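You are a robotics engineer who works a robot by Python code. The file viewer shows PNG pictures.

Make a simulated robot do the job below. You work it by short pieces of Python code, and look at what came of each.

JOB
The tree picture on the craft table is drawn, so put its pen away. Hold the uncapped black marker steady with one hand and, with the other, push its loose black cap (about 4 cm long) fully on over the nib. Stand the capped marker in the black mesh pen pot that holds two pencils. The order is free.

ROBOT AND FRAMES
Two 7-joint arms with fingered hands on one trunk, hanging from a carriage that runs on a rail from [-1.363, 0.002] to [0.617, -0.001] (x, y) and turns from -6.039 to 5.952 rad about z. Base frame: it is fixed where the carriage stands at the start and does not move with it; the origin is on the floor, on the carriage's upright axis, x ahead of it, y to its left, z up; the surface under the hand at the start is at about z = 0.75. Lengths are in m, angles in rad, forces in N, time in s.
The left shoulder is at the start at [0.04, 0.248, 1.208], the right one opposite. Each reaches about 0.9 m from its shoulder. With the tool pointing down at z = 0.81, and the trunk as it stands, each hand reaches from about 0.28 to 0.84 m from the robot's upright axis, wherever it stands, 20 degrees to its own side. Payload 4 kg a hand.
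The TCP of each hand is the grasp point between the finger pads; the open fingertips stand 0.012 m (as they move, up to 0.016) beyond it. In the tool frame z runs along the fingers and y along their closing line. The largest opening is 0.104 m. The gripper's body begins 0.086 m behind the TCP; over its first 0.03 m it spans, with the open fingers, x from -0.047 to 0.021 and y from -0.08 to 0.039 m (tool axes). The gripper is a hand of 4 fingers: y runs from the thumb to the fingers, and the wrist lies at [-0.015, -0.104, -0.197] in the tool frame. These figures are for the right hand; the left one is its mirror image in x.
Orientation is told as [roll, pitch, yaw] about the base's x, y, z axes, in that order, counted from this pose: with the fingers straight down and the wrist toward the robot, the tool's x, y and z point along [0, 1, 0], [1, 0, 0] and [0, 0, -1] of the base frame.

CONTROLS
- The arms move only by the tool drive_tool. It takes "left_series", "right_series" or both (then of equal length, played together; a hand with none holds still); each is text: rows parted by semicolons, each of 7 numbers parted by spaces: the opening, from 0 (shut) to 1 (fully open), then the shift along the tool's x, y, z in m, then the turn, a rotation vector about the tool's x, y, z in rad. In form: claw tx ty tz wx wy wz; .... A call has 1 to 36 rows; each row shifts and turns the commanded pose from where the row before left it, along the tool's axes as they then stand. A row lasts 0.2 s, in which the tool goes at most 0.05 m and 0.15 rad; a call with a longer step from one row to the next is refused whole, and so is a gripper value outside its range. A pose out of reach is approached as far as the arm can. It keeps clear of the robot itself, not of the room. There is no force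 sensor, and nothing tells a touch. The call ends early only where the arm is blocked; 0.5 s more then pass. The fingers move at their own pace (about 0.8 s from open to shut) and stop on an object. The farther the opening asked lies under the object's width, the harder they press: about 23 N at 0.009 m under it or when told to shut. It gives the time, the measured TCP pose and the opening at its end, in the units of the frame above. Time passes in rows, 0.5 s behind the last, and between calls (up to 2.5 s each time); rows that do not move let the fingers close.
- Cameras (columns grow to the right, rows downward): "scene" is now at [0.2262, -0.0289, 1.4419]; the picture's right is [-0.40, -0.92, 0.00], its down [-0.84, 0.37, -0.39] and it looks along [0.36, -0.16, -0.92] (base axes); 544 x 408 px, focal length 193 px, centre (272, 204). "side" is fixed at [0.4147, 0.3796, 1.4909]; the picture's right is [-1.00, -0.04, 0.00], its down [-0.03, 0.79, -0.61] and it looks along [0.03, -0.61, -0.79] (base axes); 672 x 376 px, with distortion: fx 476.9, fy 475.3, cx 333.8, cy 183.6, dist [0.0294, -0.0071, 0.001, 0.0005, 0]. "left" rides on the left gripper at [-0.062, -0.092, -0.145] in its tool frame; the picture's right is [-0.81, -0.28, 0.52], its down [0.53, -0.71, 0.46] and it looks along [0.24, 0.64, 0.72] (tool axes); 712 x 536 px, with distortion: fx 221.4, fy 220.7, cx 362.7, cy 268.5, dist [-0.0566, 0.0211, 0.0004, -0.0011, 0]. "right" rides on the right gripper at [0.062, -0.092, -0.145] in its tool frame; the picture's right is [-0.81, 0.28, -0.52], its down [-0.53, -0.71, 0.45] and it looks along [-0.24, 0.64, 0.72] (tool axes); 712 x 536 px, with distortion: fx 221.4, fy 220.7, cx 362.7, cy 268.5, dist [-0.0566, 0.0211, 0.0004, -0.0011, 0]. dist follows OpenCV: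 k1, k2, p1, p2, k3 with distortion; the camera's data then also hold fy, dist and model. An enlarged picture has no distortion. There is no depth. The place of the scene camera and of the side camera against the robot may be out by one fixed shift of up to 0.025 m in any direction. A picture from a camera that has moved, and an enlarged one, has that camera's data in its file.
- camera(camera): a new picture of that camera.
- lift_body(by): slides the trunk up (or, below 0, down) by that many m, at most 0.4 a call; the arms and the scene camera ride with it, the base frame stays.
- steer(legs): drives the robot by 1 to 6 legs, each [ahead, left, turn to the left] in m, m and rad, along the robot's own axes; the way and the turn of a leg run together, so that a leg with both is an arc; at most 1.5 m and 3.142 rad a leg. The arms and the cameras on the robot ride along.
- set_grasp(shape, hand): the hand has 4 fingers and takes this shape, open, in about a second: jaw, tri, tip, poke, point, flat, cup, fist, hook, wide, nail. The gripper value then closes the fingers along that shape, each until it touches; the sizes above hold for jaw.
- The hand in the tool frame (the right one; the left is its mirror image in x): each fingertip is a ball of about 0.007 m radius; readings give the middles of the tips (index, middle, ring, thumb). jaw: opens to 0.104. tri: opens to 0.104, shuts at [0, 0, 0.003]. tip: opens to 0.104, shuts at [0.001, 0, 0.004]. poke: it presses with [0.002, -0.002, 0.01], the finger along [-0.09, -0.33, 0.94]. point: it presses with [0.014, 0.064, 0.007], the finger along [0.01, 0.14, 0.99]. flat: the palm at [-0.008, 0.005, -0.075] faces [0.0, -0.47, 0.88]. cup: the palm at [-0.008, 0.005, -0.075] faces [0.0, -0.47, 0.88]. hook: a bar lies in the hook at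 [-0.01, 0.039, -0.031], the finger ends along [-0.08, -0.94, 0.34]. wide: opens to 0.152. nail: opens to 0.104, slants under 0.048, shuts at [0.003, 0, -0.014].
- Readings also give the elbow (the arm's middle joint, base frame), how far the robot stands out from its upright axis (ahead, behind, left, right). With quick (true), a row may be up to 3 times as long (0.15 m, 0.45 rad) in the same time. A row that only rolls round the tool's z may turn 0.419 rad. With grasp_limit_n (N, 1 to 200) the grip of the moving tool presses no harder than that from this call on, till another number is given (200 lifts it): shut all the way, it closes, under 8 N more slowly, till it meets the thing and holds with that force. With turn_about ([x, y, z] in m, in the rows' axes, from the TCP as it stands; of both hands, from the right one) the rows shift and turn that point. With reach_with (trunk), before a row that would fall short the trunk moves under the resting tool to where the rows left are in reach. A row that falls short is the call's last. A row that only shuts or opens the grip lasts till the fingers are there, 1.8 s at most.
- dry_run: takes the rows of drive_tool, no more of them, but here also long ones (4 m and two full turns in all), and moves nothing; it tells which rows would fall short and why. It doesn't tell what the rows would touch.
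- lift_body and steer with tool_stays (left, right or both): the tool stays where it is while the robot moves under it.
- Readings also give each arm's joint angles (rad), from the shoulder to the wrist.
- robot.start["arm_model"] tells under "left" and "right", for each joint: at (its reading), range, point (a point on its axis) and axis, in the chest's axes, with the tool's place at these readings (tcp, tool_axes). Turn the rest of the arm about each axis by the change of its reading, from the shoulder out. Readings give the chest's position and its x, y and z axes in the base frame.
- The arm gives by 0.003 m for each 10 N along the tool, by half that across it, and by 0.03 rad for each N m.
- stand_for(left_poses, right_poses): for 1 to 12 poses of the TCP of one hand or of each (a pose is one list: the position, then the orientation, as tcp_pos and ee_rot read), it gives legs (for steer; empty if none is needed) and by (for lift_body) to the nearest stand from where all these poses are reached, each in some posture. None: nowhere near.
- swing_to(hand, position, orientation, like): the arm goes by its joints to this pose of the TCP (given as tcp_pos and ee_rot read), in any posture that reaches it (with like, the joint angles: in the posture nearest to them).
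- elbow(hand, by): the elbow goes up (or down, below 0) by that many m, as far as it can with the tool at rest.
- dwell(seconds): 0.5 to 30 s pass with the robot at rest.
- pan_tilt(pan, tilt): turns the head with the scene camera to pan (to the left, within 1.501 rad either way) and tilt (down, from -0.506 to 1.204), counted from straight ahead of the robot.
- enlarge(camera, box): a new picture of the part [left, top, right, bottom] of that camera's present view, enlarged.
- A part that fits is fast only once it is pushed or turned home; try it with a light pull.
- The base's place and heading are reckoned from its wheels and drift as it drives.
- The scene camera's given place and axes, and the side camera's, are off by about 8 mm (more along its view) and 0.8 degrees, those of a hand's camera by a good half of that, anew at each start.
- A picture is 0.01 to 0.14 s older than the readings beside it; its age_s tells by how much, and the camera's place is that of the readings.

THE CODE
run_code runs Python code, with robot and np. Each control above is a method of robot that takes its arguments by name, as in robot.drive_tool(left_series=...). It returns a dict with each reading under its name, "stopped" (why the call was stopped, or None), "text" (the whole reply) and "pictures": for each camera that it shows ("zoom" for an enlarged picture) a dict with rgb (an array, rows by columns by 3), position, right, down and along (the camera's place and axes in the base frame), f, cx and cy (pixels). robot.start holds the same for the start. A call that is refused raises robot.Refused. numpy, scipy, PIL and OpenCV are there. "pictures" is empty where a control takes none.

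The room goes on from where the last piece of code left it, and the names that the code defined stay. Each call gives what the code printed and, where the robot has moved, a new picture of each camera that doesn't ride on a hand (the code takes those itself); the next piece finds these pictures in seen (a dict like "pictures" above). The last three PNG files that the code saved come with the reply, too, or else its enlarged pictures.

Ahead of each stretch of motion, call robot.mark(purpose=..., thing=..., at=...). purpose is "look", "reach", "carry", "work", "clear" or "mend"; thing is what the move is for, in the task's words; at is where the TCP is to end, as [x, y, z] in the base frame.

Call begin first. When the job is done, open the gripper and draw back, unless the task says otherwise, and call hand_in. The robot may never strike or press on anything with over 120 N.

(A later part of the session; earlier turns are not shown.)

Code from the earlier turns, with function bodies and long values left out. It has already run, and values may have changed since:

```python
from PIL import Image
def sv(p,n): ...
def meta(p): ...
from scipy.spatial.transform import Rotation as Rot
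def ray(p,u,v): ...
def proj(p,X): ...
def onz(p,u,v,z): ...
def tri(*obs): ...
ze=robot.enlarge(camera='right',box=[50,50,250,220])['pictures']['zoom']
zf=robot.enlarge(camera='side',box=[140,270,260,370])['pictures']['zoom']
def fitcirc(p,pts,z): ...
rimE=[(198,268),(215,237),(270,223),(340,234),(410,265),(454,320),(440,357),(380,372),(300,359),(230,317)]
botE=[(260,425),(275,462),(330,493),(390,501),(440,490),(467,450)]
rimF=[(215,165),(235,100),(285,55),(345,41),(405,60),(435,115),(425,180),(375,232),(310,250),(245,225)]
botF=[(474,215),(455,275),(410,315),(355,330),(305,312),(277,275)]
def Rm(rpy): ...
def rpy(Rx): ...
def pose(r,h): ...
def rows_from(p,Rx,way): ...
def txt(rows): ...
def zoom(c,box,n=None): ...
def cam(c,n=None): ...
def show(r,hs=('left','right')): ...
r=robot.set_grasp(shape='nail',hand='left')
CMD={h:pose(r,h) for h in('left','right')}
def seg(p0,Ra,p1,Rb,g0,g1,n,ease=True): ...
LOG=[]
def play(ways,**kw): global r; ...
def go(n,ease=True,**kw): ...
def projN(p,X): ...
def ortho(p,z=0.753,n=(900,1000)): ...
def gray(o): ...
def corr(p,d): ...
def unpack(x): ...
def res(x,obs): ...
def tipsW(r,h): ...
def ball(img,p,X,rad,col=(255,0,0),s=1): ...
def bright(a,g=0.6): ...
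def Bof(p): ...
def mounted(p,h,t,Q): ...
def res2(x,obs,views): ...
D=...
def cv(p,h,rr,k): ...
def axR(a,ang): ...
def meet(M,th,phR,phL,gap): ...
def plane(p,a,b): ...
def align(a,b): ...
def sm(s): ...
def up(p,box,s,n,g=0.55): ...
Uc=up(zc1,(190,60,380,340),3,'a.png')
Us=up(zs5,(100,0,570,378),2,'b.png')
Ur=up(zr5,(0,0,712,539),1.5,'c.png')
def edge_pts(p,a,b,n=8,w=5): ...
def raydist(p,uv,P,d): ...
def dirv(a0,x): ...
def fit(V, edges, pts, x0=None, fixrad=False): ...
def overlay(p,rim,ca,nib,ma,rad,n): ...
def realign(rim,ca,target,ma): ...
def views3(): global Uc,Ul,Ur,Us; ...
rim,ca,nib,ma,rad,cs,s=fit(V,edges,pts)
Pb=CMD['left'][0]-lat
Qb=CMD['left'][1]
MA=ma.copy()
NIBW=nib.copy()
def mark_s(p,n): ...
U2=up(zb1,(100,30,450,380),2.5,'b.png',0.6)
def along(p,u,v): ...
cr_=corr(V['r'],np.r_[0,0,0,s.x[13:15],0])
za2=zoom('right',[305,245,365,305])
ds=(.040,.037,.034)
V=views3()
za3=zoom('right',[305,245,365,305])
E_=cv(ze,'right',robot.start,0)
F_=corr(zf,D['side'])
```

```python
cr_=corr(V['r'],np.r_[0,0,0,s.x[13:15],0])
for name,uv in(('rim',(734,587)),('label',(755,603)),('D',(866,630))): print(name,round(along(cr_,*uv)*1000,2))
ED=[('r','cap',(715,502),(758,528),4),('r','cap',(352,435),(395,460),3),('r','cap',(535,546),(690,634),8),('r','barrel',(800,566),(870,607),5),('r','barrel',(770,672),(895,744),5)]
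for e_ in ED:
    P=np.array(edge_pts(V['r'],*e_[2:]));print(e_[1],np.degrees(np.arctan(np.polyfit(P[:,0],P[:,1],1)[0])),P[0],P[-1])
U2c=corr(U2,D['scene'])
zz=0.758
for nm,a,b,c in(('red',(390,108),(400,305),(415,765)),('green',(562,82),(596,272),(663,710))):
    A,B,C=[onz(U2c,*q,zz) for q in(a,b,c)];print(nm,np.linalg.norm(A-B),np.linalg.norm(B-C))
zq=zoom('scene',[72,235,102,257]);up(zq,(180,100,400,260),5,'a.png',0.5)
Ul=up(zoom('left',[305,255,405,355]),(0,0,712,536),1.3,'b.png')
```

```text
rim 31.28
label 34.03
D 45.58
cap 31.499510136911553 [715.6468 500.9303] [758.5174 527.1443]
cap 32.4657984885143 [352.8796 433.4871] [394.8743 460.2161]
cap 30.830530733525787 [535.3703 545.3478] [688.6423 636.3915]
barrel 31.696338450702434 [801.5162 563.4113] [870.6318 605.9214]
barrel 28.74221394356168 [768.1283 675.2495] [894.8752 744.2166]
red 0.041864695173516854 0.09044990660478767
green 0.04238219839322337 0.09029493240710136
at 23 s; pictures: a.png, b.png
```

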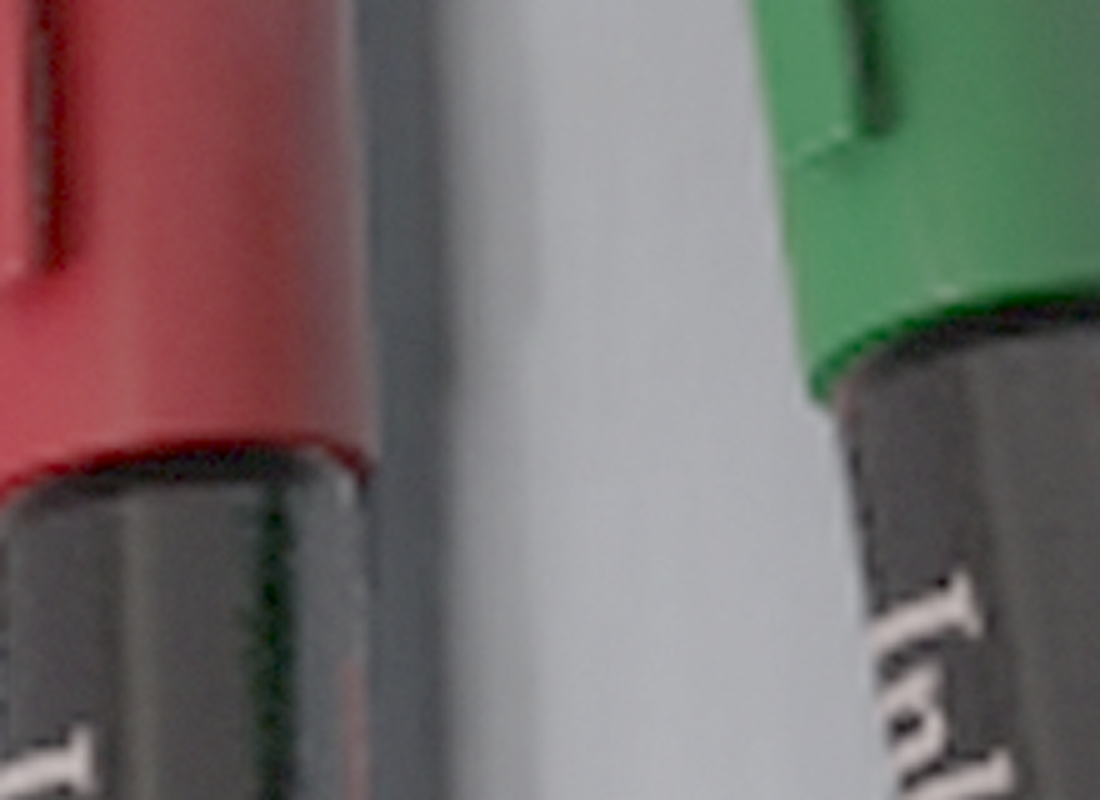

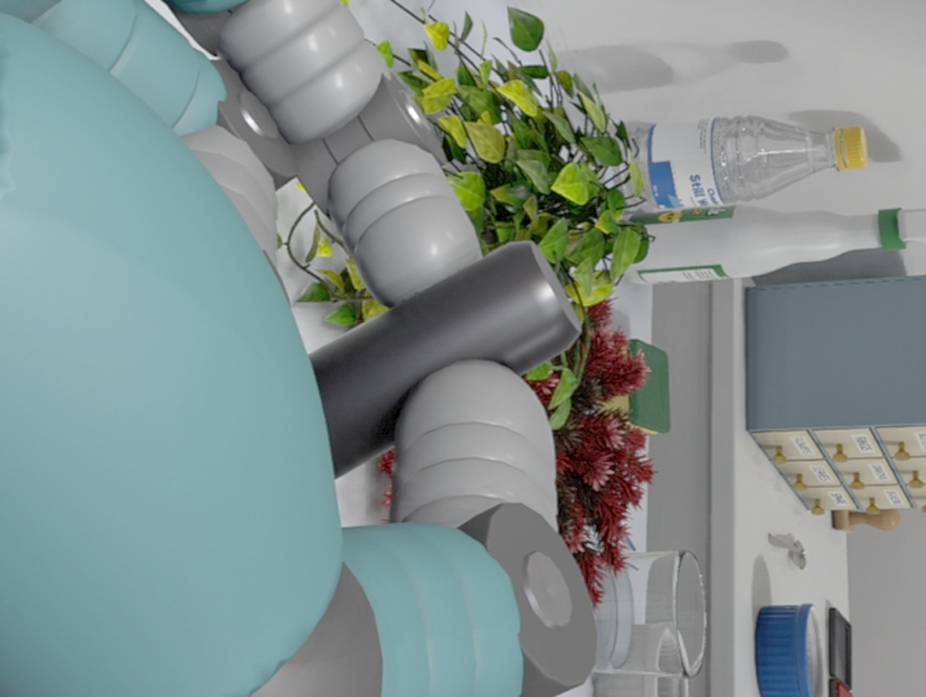

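```python
robot.mark(purpose='work',thing='cap onto the black marker',at=[float(v) for v in Pb-0.049*MA])
ds=(.038,.0415,.044)
play({'left':[(0,Pb-MA*d,Qb) for d in ds],'right':[(0,*CMD['right']) for d in ds]},grasp_limit_n=12)
if r['right_fingertips'][0][0]<0.007:
    ds=(.046,.048,.050,.0515)
    play({'left':[(0,Pb-MA*d,Qb) for d in ds],'right':[(0,*CMD['right']) for d in ds]},grasp_limit_n=21)
V=views3()
za4=zoom('right',[305,245,365,305]);U1=up(za4,(100,60,600,500),2,'a.png',0.45)
```

```text
t 23.5 stopped None
left [0.4951, 0.0085, 1.0305] [-1.783, 0.406, -0.107] open 0.0079 
  tips [[-0.0028, 0.01, -0.0135], [0.01, -0.0021, -0.0582], [0.0246, -0.0037, -0.0662], [-0.0026, -0.0126, -0.0136]] 
  q [0.052, 0.234, -0.243, 2.044, 1.225, -0.827, 1.189] elbow [0.0881, 0.3176, 0.8961]
right [0.47, 0.0351, 0.978] [1.605, 0.482, 0.0] open 0.0049 
  tips [[0.0038, 0.0083, -0.014], [-0.0089, -0.0031, -0.0572], [-0.0255, -0.0038, -0.0654], [0.0034, -0.013, -0.0148]] 
  q [0.003, 0.225, -0.379, 2.089, 0.892, -0.834, 1.368] elbow [0.0706, -0.3089, 0.8907]
chest [-0.0006, -0.0004, 1.2076]
t 24.6 stopped None
left [0.4925, 0.0084, 1.0257] [-1.779, 0.405, -0.105] open 0.0057 
  tips [[-0.0038, 0.0082, -0.014], [0.01, -0.0021, -0.0582], [0.0246, -0.0037, -0.0662], [-0.0046, -0.0103, -0.0166]] 
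  q [0.038, 0.237, -0.243, 2.044, 1.237, -0.82, 1.169] elbow [0.0821, 0.3167, 0.8935]
right [0.4688, 0.0364, 0.9768] [1.605, 0.487, 0.003] open 0.0045 
  tips [[0.0034, 0.0086, -0.013], [-0.0089, -0.0031, -0.0572], [-0.0255, -0.0038, -0.0654], [0.003, -0.0117, -0.0154]] 
  q [0.0, 0.225, -0.377, 2.087, 0.894, -0.834, 1.367] elbow [0.0661, -0.3091, 0.8918]
chest [-0.0005, -0.0004, 1.2076]
at 25 s; pictures: scene, side, b.png, c.png, a.png
```

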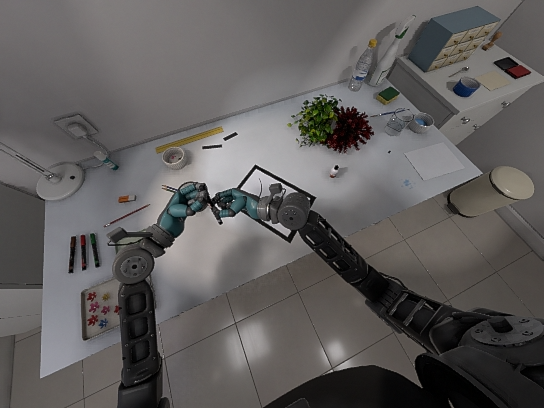

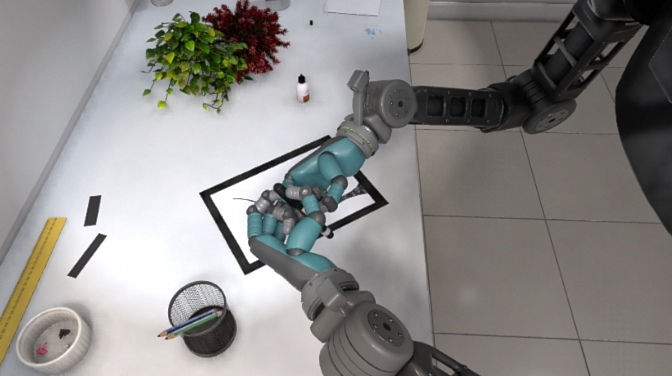

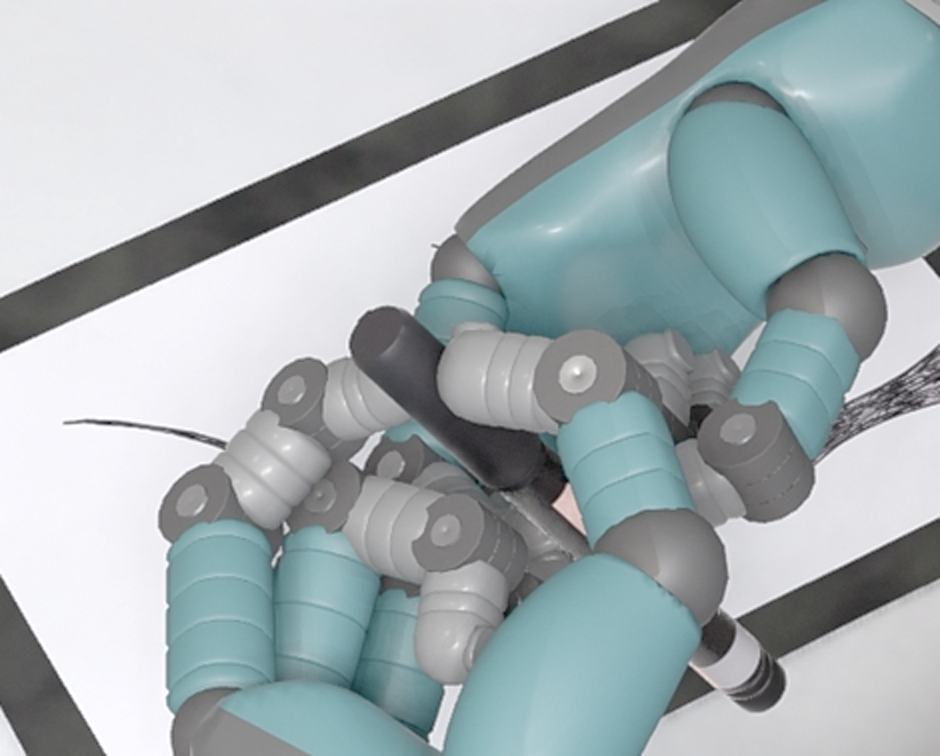

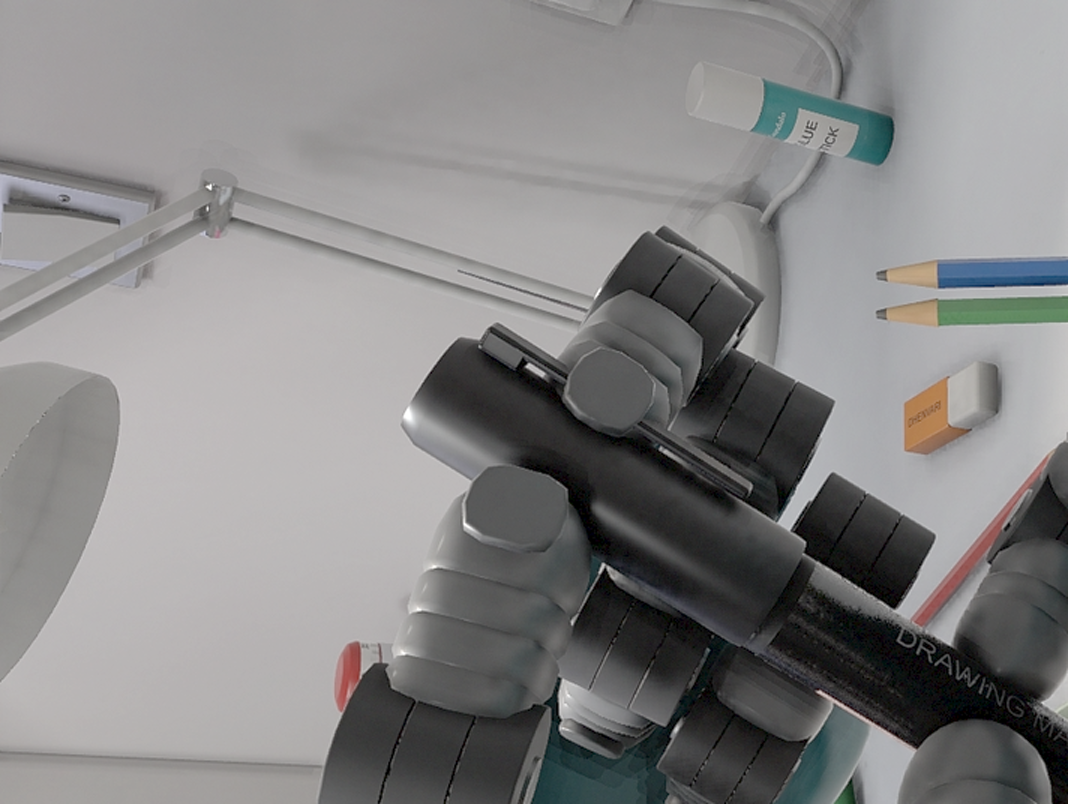

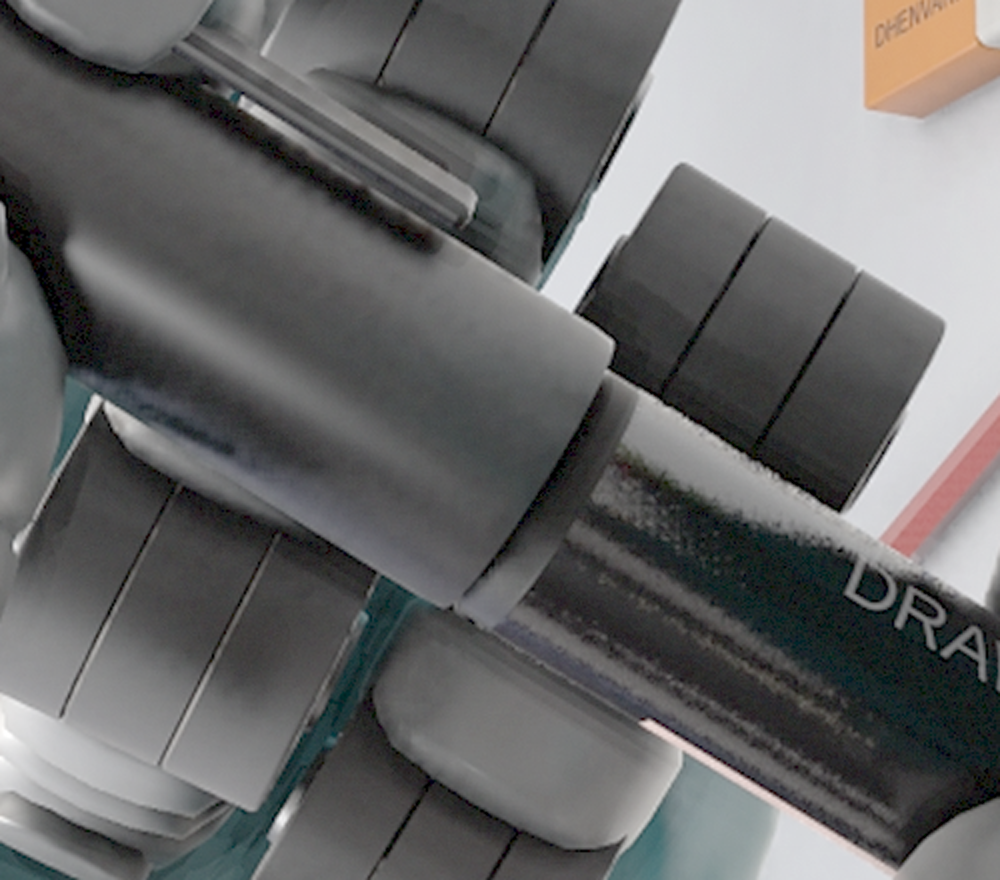

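```python
ds=(.0475,.0435,.0405)
play({'left':[(0,Pb-MA*d,Qb) for d in ds],'right':[(0,*CMD['right']) for d in ds]},grasp_limit_n=13)
zn=zoom('right',[305,245,365,305]);up(zn,(100,60,600,500),2,'n.png',0.45)
ds=(.038,.0355,.033)
play({'left':[(0,Pb-MA*d,Qb) for d in ds],'right':[(0,*CMD['right']) for d in ds]},grasp_limit_n=7)
V=views3()
up(zn,(100,60,600,500),2,'b.png',0.45)
za5=zoom('right',[305,245,365,305]);U1=up(za5,(100,60,600,500),2,'a.png',0.45)
```

```text
t 25.7 stopped None
left [0.497, 0.0092, 1.0321] [-1.781, 0.411, -0.106] open 0.0058 
  tips [[-0.0034, 0.0067, -0.0146], [0.01, -0.0021, -0.0582], [0.0246, -0.0037, -0.0662], [-0.0035, -0.0116, -0.016]] 
  q [0.058, 0.237, -0.243, 2.042, 1.225, -0.833, 1.197] elbow [0.0886, 0.3189, 0.8928]
right [0.4705, 0.0346, 0.9813] [1.607, 0.479, 0.004] open 0.0043 
  tips [[0.0034, 0.0086, -0.013], [-0.0089, -0.0031, -0.0572], [-0.0255, -0.0038, -0.0654], [0.0041, -0.0118, -0.0153]] 
  q [0.009, 0.225, -0.377, 2.089, 0.895, -0.836, 1.368] elbow [0.0722, -0.3101, 0.889]
chest [-0.0005, -0.0004, 1.2076]
t 26.9 stopped None
left [0.4993, 0.0083, 1.0356] [-1.783, 0.411, -0.106] open 0.0061 
  tips [[-0.0034, 0.0067, -0.0146], [0.01, -0.0021, -0.0582], [0.0246, -0.0037, -0.0662], [-0.0025, -0.0129, -0.0151]] 
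  q [0.073, 0.234, -0.243, 2.042, 1.218, -0.84, 1.213] elbow [0.0939, 0.3171, 0.8918]
right [0.4712, 0.0344, 0.9822] [1.607, 0.479, 0.004] open 0.0047 
  tips [[0.0051, 0.0074, -0.0129], [-0.0089, -0.0031, -0.0572], [-0.0255, -0.0038, -0.0654], [0.005, -0.0129, -0.015]] 
  q [0.01, 0.225, -0.375, 2.089, 0.894, -0.84, 1.372] elbow [0.0735, -0.3099, 0.8889]
chest [-0.0005, -0.0004, 1.2076]
at 27 s; pictures: scene, side, c.png, b.png, a.png
```

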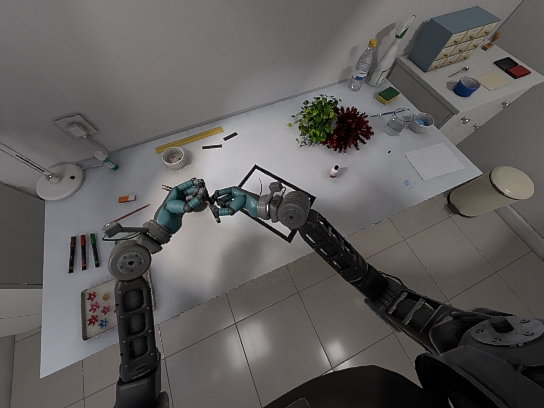

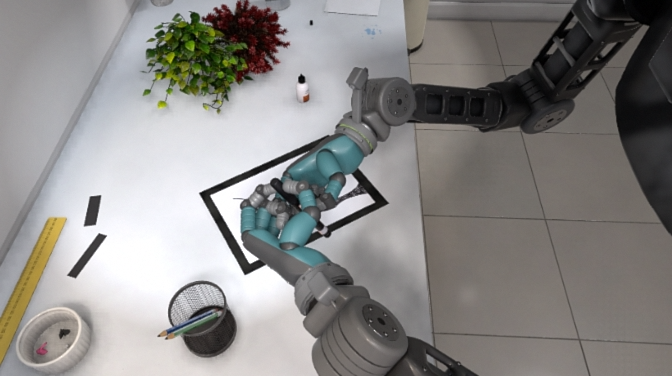

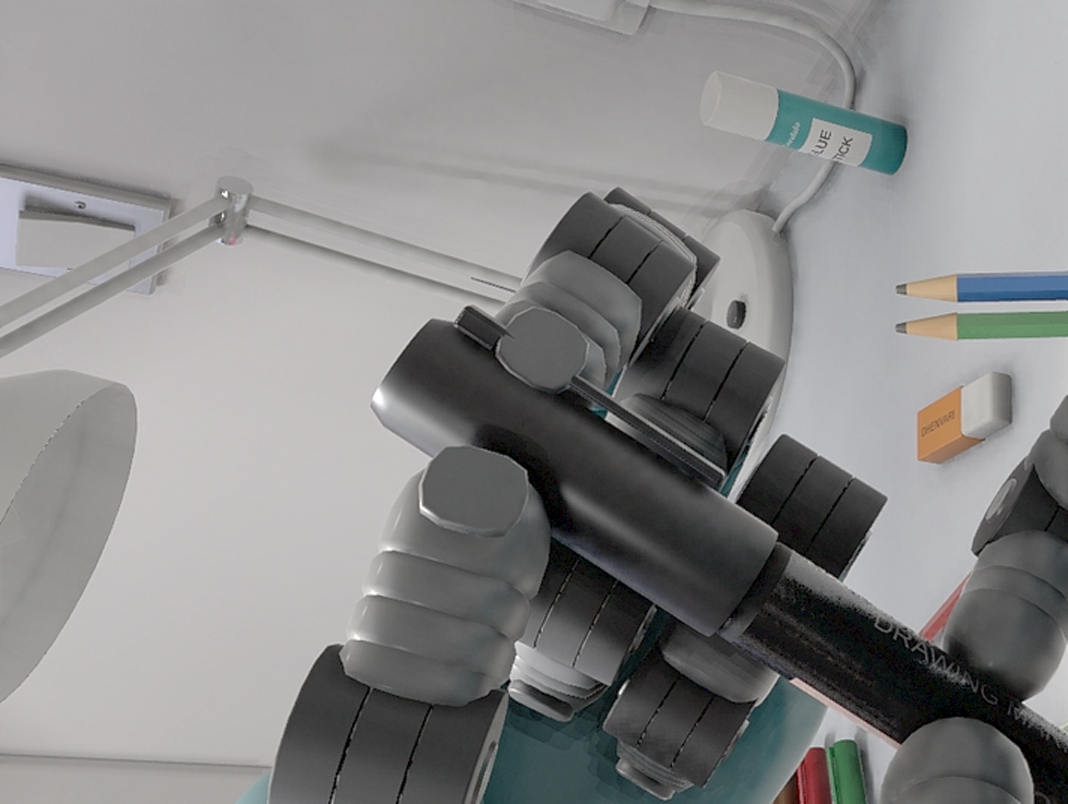

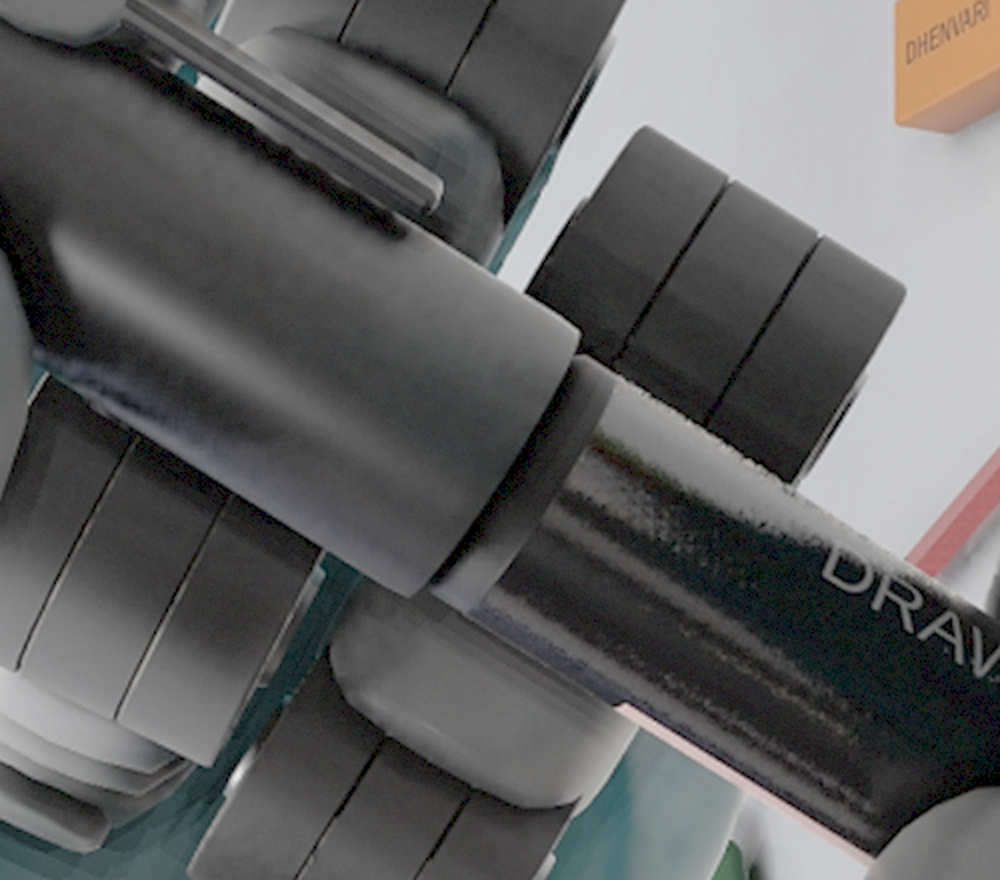

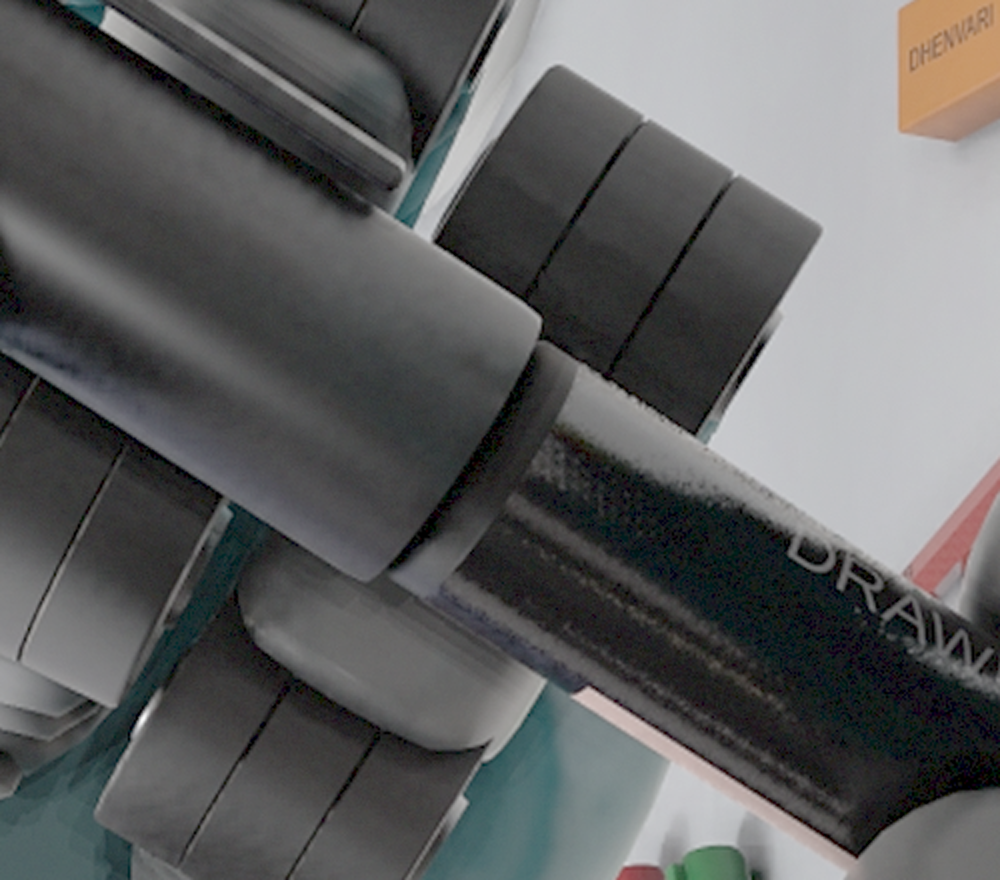

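```python
PIN=np.array([-0.003,-0.001,-0.0145])
Pn=Pb-MA*0.039
pin=Pn+Qb@PIN
print('pinch',pin,'along',(NIBW-pin)@MA,'off axis',(pin-NIBW)-((pin-NIBW)@MA)*MA, 'marker dir in L',Qb.T@-MA)
# finger joints from the side picture
tL,QLn=CMD['left'];cs_=corr(V['s'],np.r_[0,0,0,s.x[17:19],0])
def inL(p,u,v,x):
    o,d=ray(p,u,v);o=QLn.T@(o-tL);d=QLn.T@d;return o+d*(x-o[0])/d[0]
print('mid PIP',inL(cs_,278,455,.002),'mid DIP',inL(cs_,403,483,.002),'idx PIP',inL(cs_,145,458,-.012),'idx DIP',inL(cs_,250,346,-.011),'thumb DIP',inL(cs_,563,321,-.012))
POT=np.array([0.627,0.099]);
def u2(a): return np.array([np.cos(np.radians(a)),np.sin(np.radians(a)),0])
TAIL=np.r_[POT,0.755]+0.0225*u2(165);UP=np.cos(np.radians(11))*np.array([0,0,1.])+np.sin(np.radians(11))*u2(252)
def potpose(mdL,az,Lpin,pinL):
    # mdL: direction cap->tail in the left tool
    zp=np.array([0,0,1.])-mdL[2]*mdL;zp/=np.linalg.norm(zp)
    w=u2(az)-(u2(az)@UP)*UP;w/=np.linalg.norm(w)
    Q=np.stack([-UP,w,np.cross(-UP,w)],1)@np.stack([mdL,zp,np.cross(mdL,zp)],1).T
    return TAIL+UP*Lpin-Q@pinL,Q
for ph in(50,60):
    Qn=Qb@axR([0,1,0],np.radians(ph));Pq=pin+0.002*MA-Qn@PIN;md=Qn.T@-MA
    for az in(-25,-40):
        Pp,Qp=potpose(md,az,0.118,PIN)
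        print(ph,az,md,Pp,rpy(Qp),'turn',np.degrees(Rot.from_matrix(Qn.T@Qp).magnitude()))
        print(robot.dry_run(left_series=txt(rows_from(*CMD['left'],[(0,Pq,Qn),(0,Pp+[0,0,.12],Qp),(0,Pp,Qp)])))['text'])
```

```text
pinch [0.4973 0.0235 1.0331] along 0.008902991453983544 off axis [ 0.0024  0.0028 -0.0012] marker dir in L [ 0.9813 -0.0727 -0.1782]
mid PIP [ 0.002   0.022  -0.0297] mid DIP [ 0.002  -0.0038 -0.0382] idx PIP [-0.012   0.039  -0.0342] idx DIP [-0.011   0.0217 -0.0152] thumb DIP [-0.012  -0.0396 -0.0202]
50 -25 [ 0.7673 -0.0727  0.6372] [0.608  0.0827 0.8596] [-0.8423 -0.2615  1.0705] turn 76.41012434635033
left hand would fall short: row 3 (row 3: the arm would meet the other arm; short by 0.092 m and 0.0 rad; another posture of the arm reaches the last pose; with reach_with the robot looks for a place from which the rows are in reach)
left fingertips at the last pose, as now bent (base frame): [[0.602, 0.089, 0.873], [0.56, 0.097, 0.889], [0.545, 0.105, 0.882], [0.592, 0.073, 0.867]]
50 -40 [ 0.7673 -0.0727  0.6372] [0.607  0.0806 0.8591] [-0.7942 -0.2462  0.8055] turn 63.518229693018974
every row is in reach
left fingertips at the last pose, as now bent (base frame): [[0.603, 0.088, 0.873], [0.565, 0.106, 0.891], [0.553, 0.117, 0.885], [0.589, 0.075, 0.867]]
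60 -25 [ 0.6449 -0.0727  0.7608] [0.6062 0.0839 0.8583] [-0.6629 -0.2606  1.0444] turn 75.12076131955182
left hand would fall short: row 3 (row 3: the arm would meet the other arm; short by 0.081 m and 0.0 rad; the last pose is in reach with the trunk moved by 0.05 m; with reach_with the robot looks for a place from which the rows are in reach)
left fingertips at the last pose, as now bent (base frame): [[0.602, 0.089, 0.873], [0.563, 0.094, 0.896], [0.547, 0.102, 0.892], [0.591, 0.074, 0.867]]
60 -40 [ 0.6449 -0.0727  0.7608] [0.6055 0.0822 0.8579] [-0.6152 -0.244   0.7796] turn 62.294443204903814
every row is in reach
left fingertips at the last pose, as now bent (base frame): [[0.604, 0.088, 0.873], [0.568, 0.102, 0.898], [0.554, 0.114, 0.895], [0.589, 0.076, 0.867]]
at 27 s; pictures: scene, side
```

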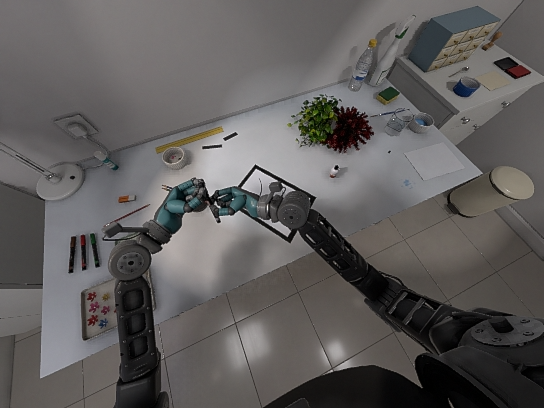

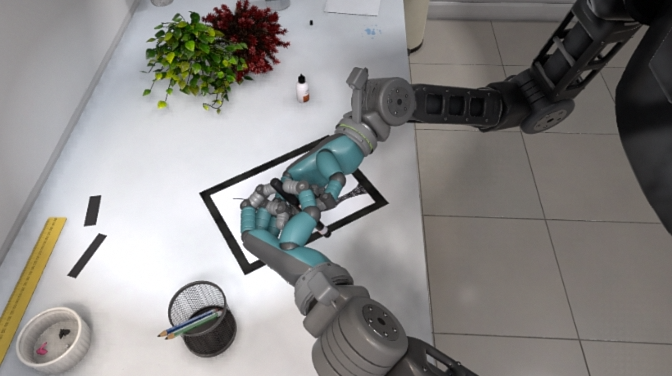

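```python
ph=np.radians(55)
Qn=Qb@axR([0,1,0],ph);pin2=pin+0.002*MA;Pq=pin2-Qn@PIN
robot.mark(purpose='reach',thing='cap of the capped black marker',at=[float(v) for v in Pq])
w=[(0,Pb-MA*.0385,Qb),(0.23,Pb-MA*.0385,Qb)]
n=8
for i in range(1,n+1):
    t=sm(i/n);Q=Qb@axR([0,1,0],ph*t);w.append((0.23,pin+0.002*MA*t-Q@PIN,Q))
print(np.linalg.norm(np.array(rows_from(*CMD['left'],w))[:,4:],axis=1))
```

```text
[0.     0.     0.0806 0.1144 0.1369 0.1481 0.1481 0.1369 0.1144 0.0806]
at 27 s; pictures: none, as the robot has not moved
```

```python
play({'left':w})
V=views3()
Ul=up(zoom('left',[295,245,415,365]),(0,0,712,536),1.3,'l.png')
Image.fromarray(np.hstack([Uc['rgb'][:756],Us['rgb']])).save('a.png');sv(Ur,'c.png');sv(Ul,'l.png')
```

```text
t 30.0 stopped None
left [0.4921, 0.0154, 1.0227] [-0.822, 0.411, -0.11] open 0.0238 
  tips [[-0.0025, 0.0195, -0.0134], [0.0089, -0.0044, -0.0467], [0.0246, -0.0065, -0.0565], [-0.0026, -0.0207, -0.0147]] 
  q [0.653, 0.445, -0.534, 1.95, 1.077, -1.494, 1.206] elbow [0.243, 0.375, 0.9852]
chest [-0.0006, -0.0004, 1.2076]
at 30 s; pictures: scene, side, a.png, c.png, l.png
```

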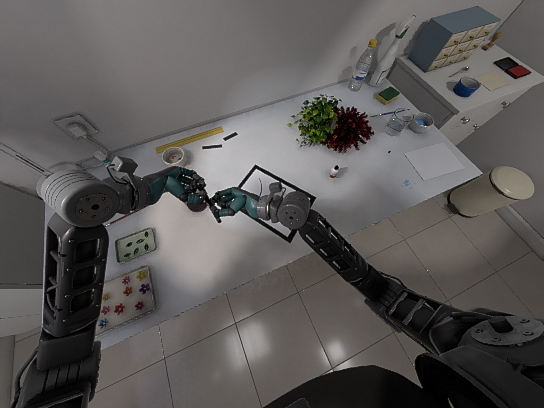

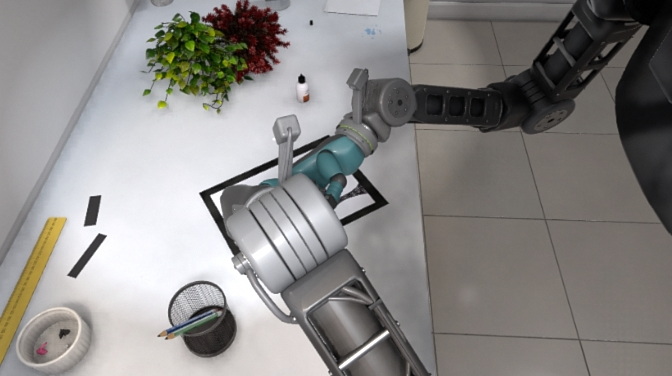

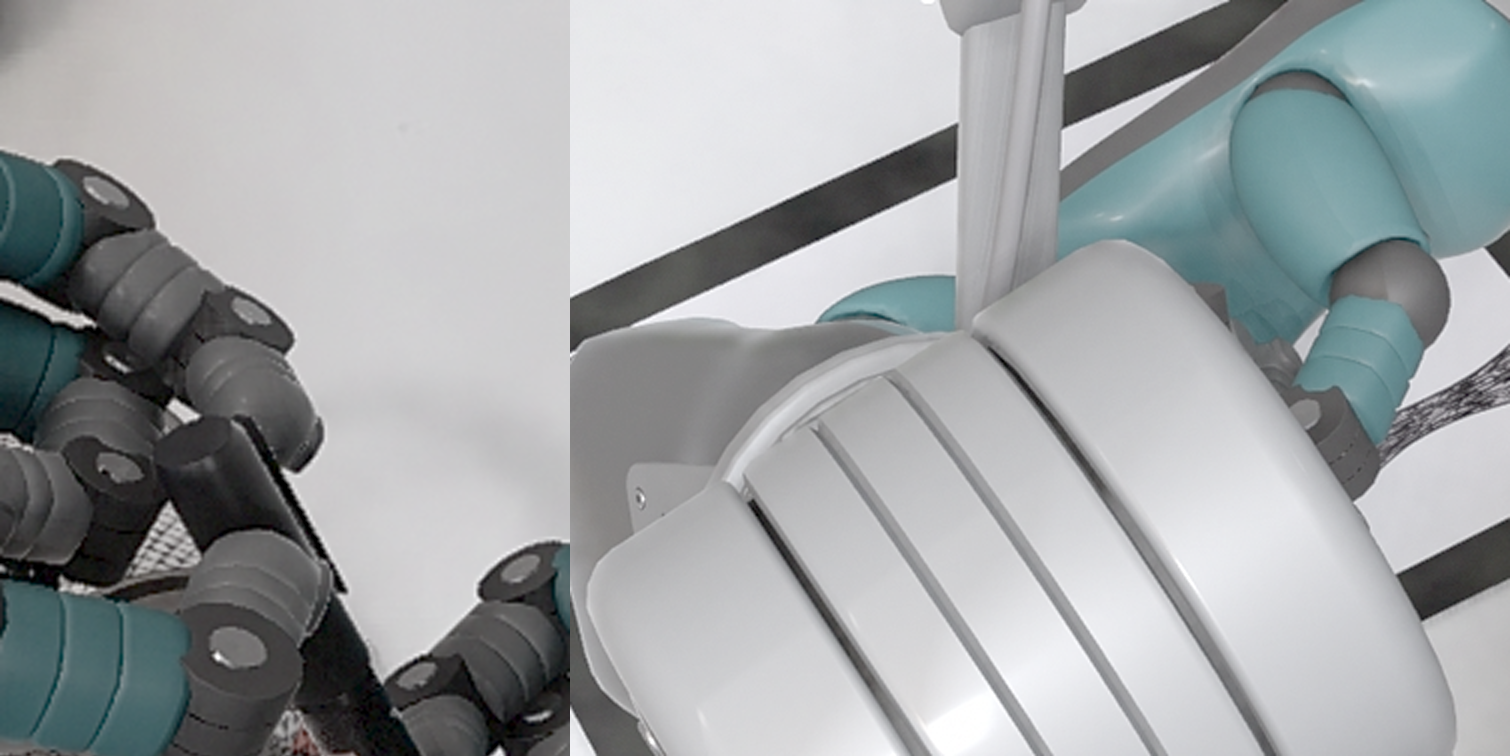

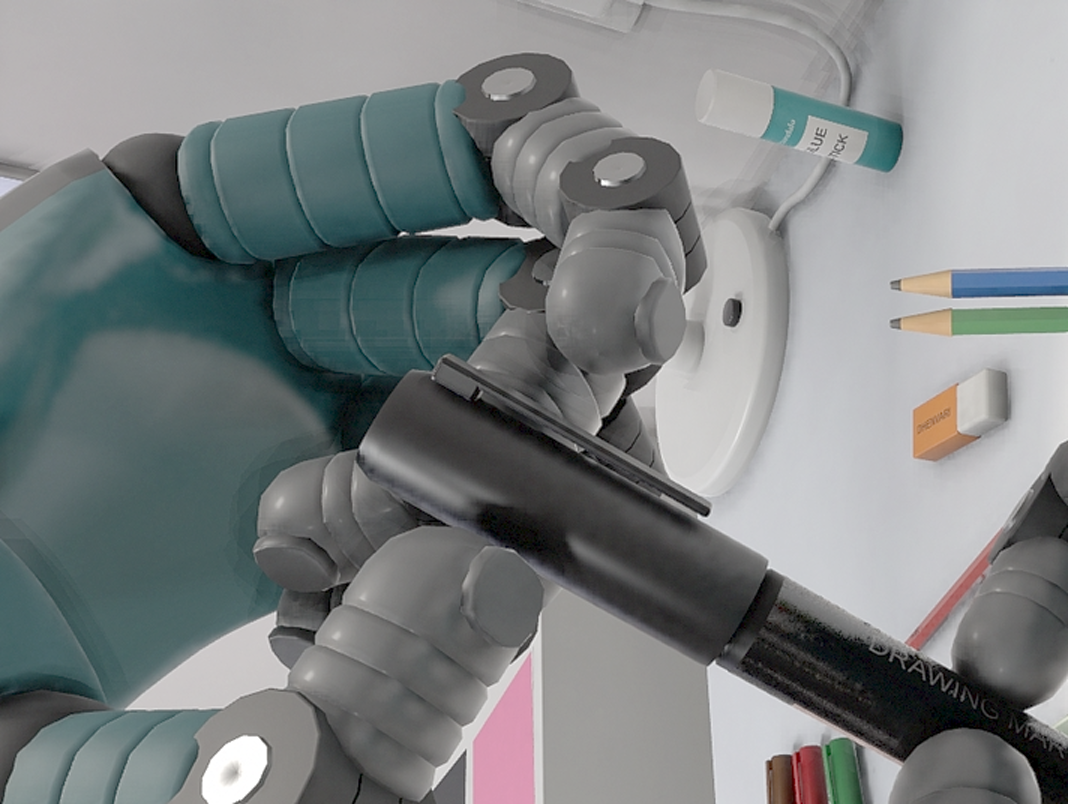

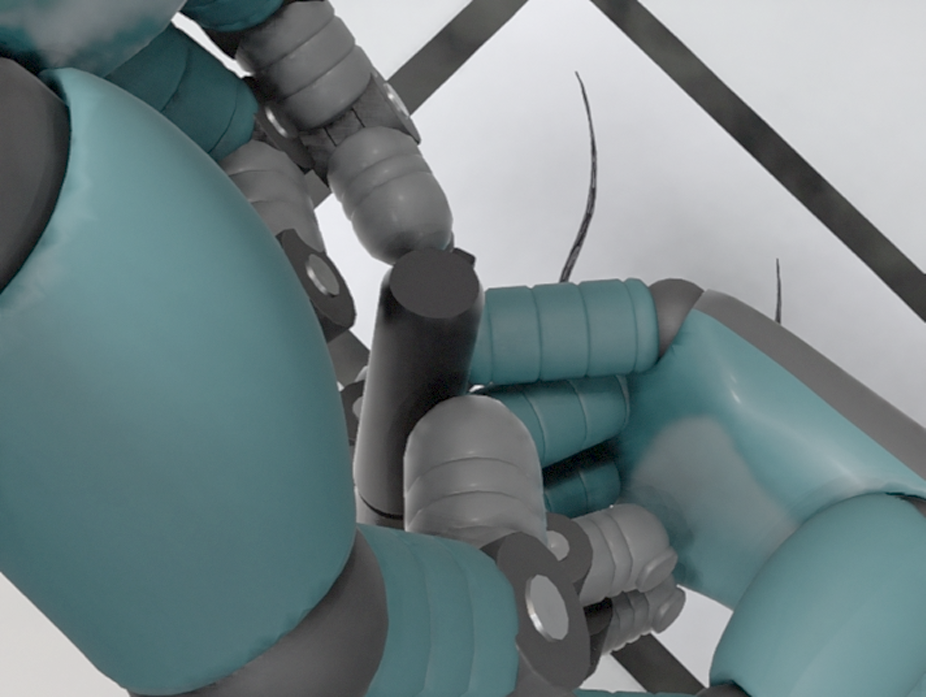

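```python
tL,QLn=CMD['left']
cl=corr(mounted(Ul,'left',tL,QLn),D['left'])
toL=lambda X:QLn.T@(X-tL)
cr_,cc_=V['r'],V['c']
ix=tri((cr_,607,315),(cc_,268,420));th=tri((cr_,455,600),(cc_,265,590));top=tri((cr_,386,417),(cc_,198,443))
print('idx',toL(ix[0]),ix[1],'thumb',toL(th[0]),th[1],'top',toL(top[0]),top[1])
print('via left: idx',proj(cl,ix[0]),'thumb',proj(cl,th[0]),'top',proj(cl,top[0]))
for nm,a,b in(('idx',(607,315),(402,215)),('thumb',(455,600),(472,462)),('top',(386,417),(434,283))):
    X=tri((cr_,*a),(cl,*b));print(nm,toL(X[0]),X[1])
Um=up(zoom('scene',[170,165,240,235]),(130,0,420,408),2.5,'a.png')
```

```text
idx [-0.0029  0.0182 -0.0127] [0.0002 0.0002] thumb [-0.0015 -0.0188 -0.0133] [0. 0.] top [-0.0097 -0.0033 -0.0254] [0. 0.]
via left: idx [410.8615 222.9037] thumb [468.7153 458.3235] top [436.2439 285.8649]
idx [-0.0021  0.0192 -0.0136] [0.0004 0.0004]
thumb [-0.0017 -0.0191 -0.013 ] [0.0002 0.0002]
top [-0.0096 -0.003  -0.0257] [0.0001 0.0001]
at 30 s; pictures: a.png
```

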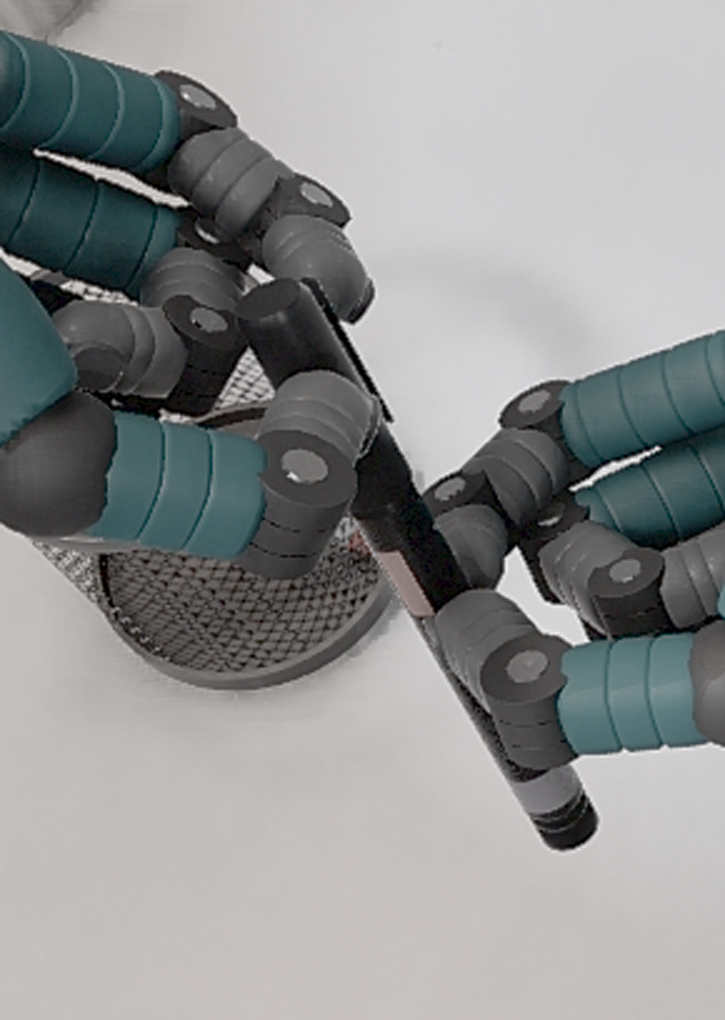

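```python
cm=corr(Um,D['scene'])
o1,n1=plane(cr_,(386,417),(738,612));o2,n2=plane(cm,(270,299),(568,830))
d=np.cross(n1,n2);d/=np.linalg.norm(d);d*=-np.sign(d@MA)
topL=np.array([-0.0096,-0.0031,-0.0255]);dL=QLn.T@d;print(d,dL,np.degrees(np.arccos(-d@MA)))
mid=np.array([-0.0022,-0.0003,-0.0137])
s_=(mid-topL)@dL;print(s_,topL+s_*dL-mid)
o,v=ray(cm,568,830);t=np.linalg.lstsq(np.stack([v,-d],1),top[0]-o,rcond=None)[0];print('length',t[1])
```

```text
[-0.4401 -0.0184 -0.8978] [ 0.6844 -0.042   0.7279] 2.6996336381259325
0.013535882102363095 [ 0.0019 -0.0034 -0.0019]
length 0.13024301294050847
at 30 s; pictures: none, as the robot has not moved
```

```python
Pq2=tL+QLn@np.array([0.0002,-0.0027,-0.0037])
play({'left':[(0.23,(tL+Pq2)/2,QLn),(0.23,Pq2,QLn),(0,Pq2,QLn)]},grasp_limit_n=7)
V=views3()
Ul=up(zoom('left',[295,245,415,365]),(0,0,712,536),1.3,None)
Um=up(zoom('scene',[170,165,240,235]),(130,0,420,408),2.5,None)
sv(Um,'a.png');sv(Ur,'c.png');sv(Ul,'l.png')
```

```text
t 32.3 stopped None
left [0.4921, 0.019, 1.0258] [-0.825, 0.409, -0.111] open 0.0081 
  tips [[-0.0031, 0.0104, -0.0123], [0.0089, -0.0033, -0.0538], [0.0251, -0.0069, -0.0613], [-0.0028, -0.0143, -0.0154]] 
  q [0.654, 0.449, -0.527, 1.958, 1.082, -1.499, 1.21] elbow [0.2406, 0.3729, 0.9891]
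chest [-0.0005, -0.0004, 1.2076]
at 32 s; pictures: scene, side, a.png, c.png, l.png
```

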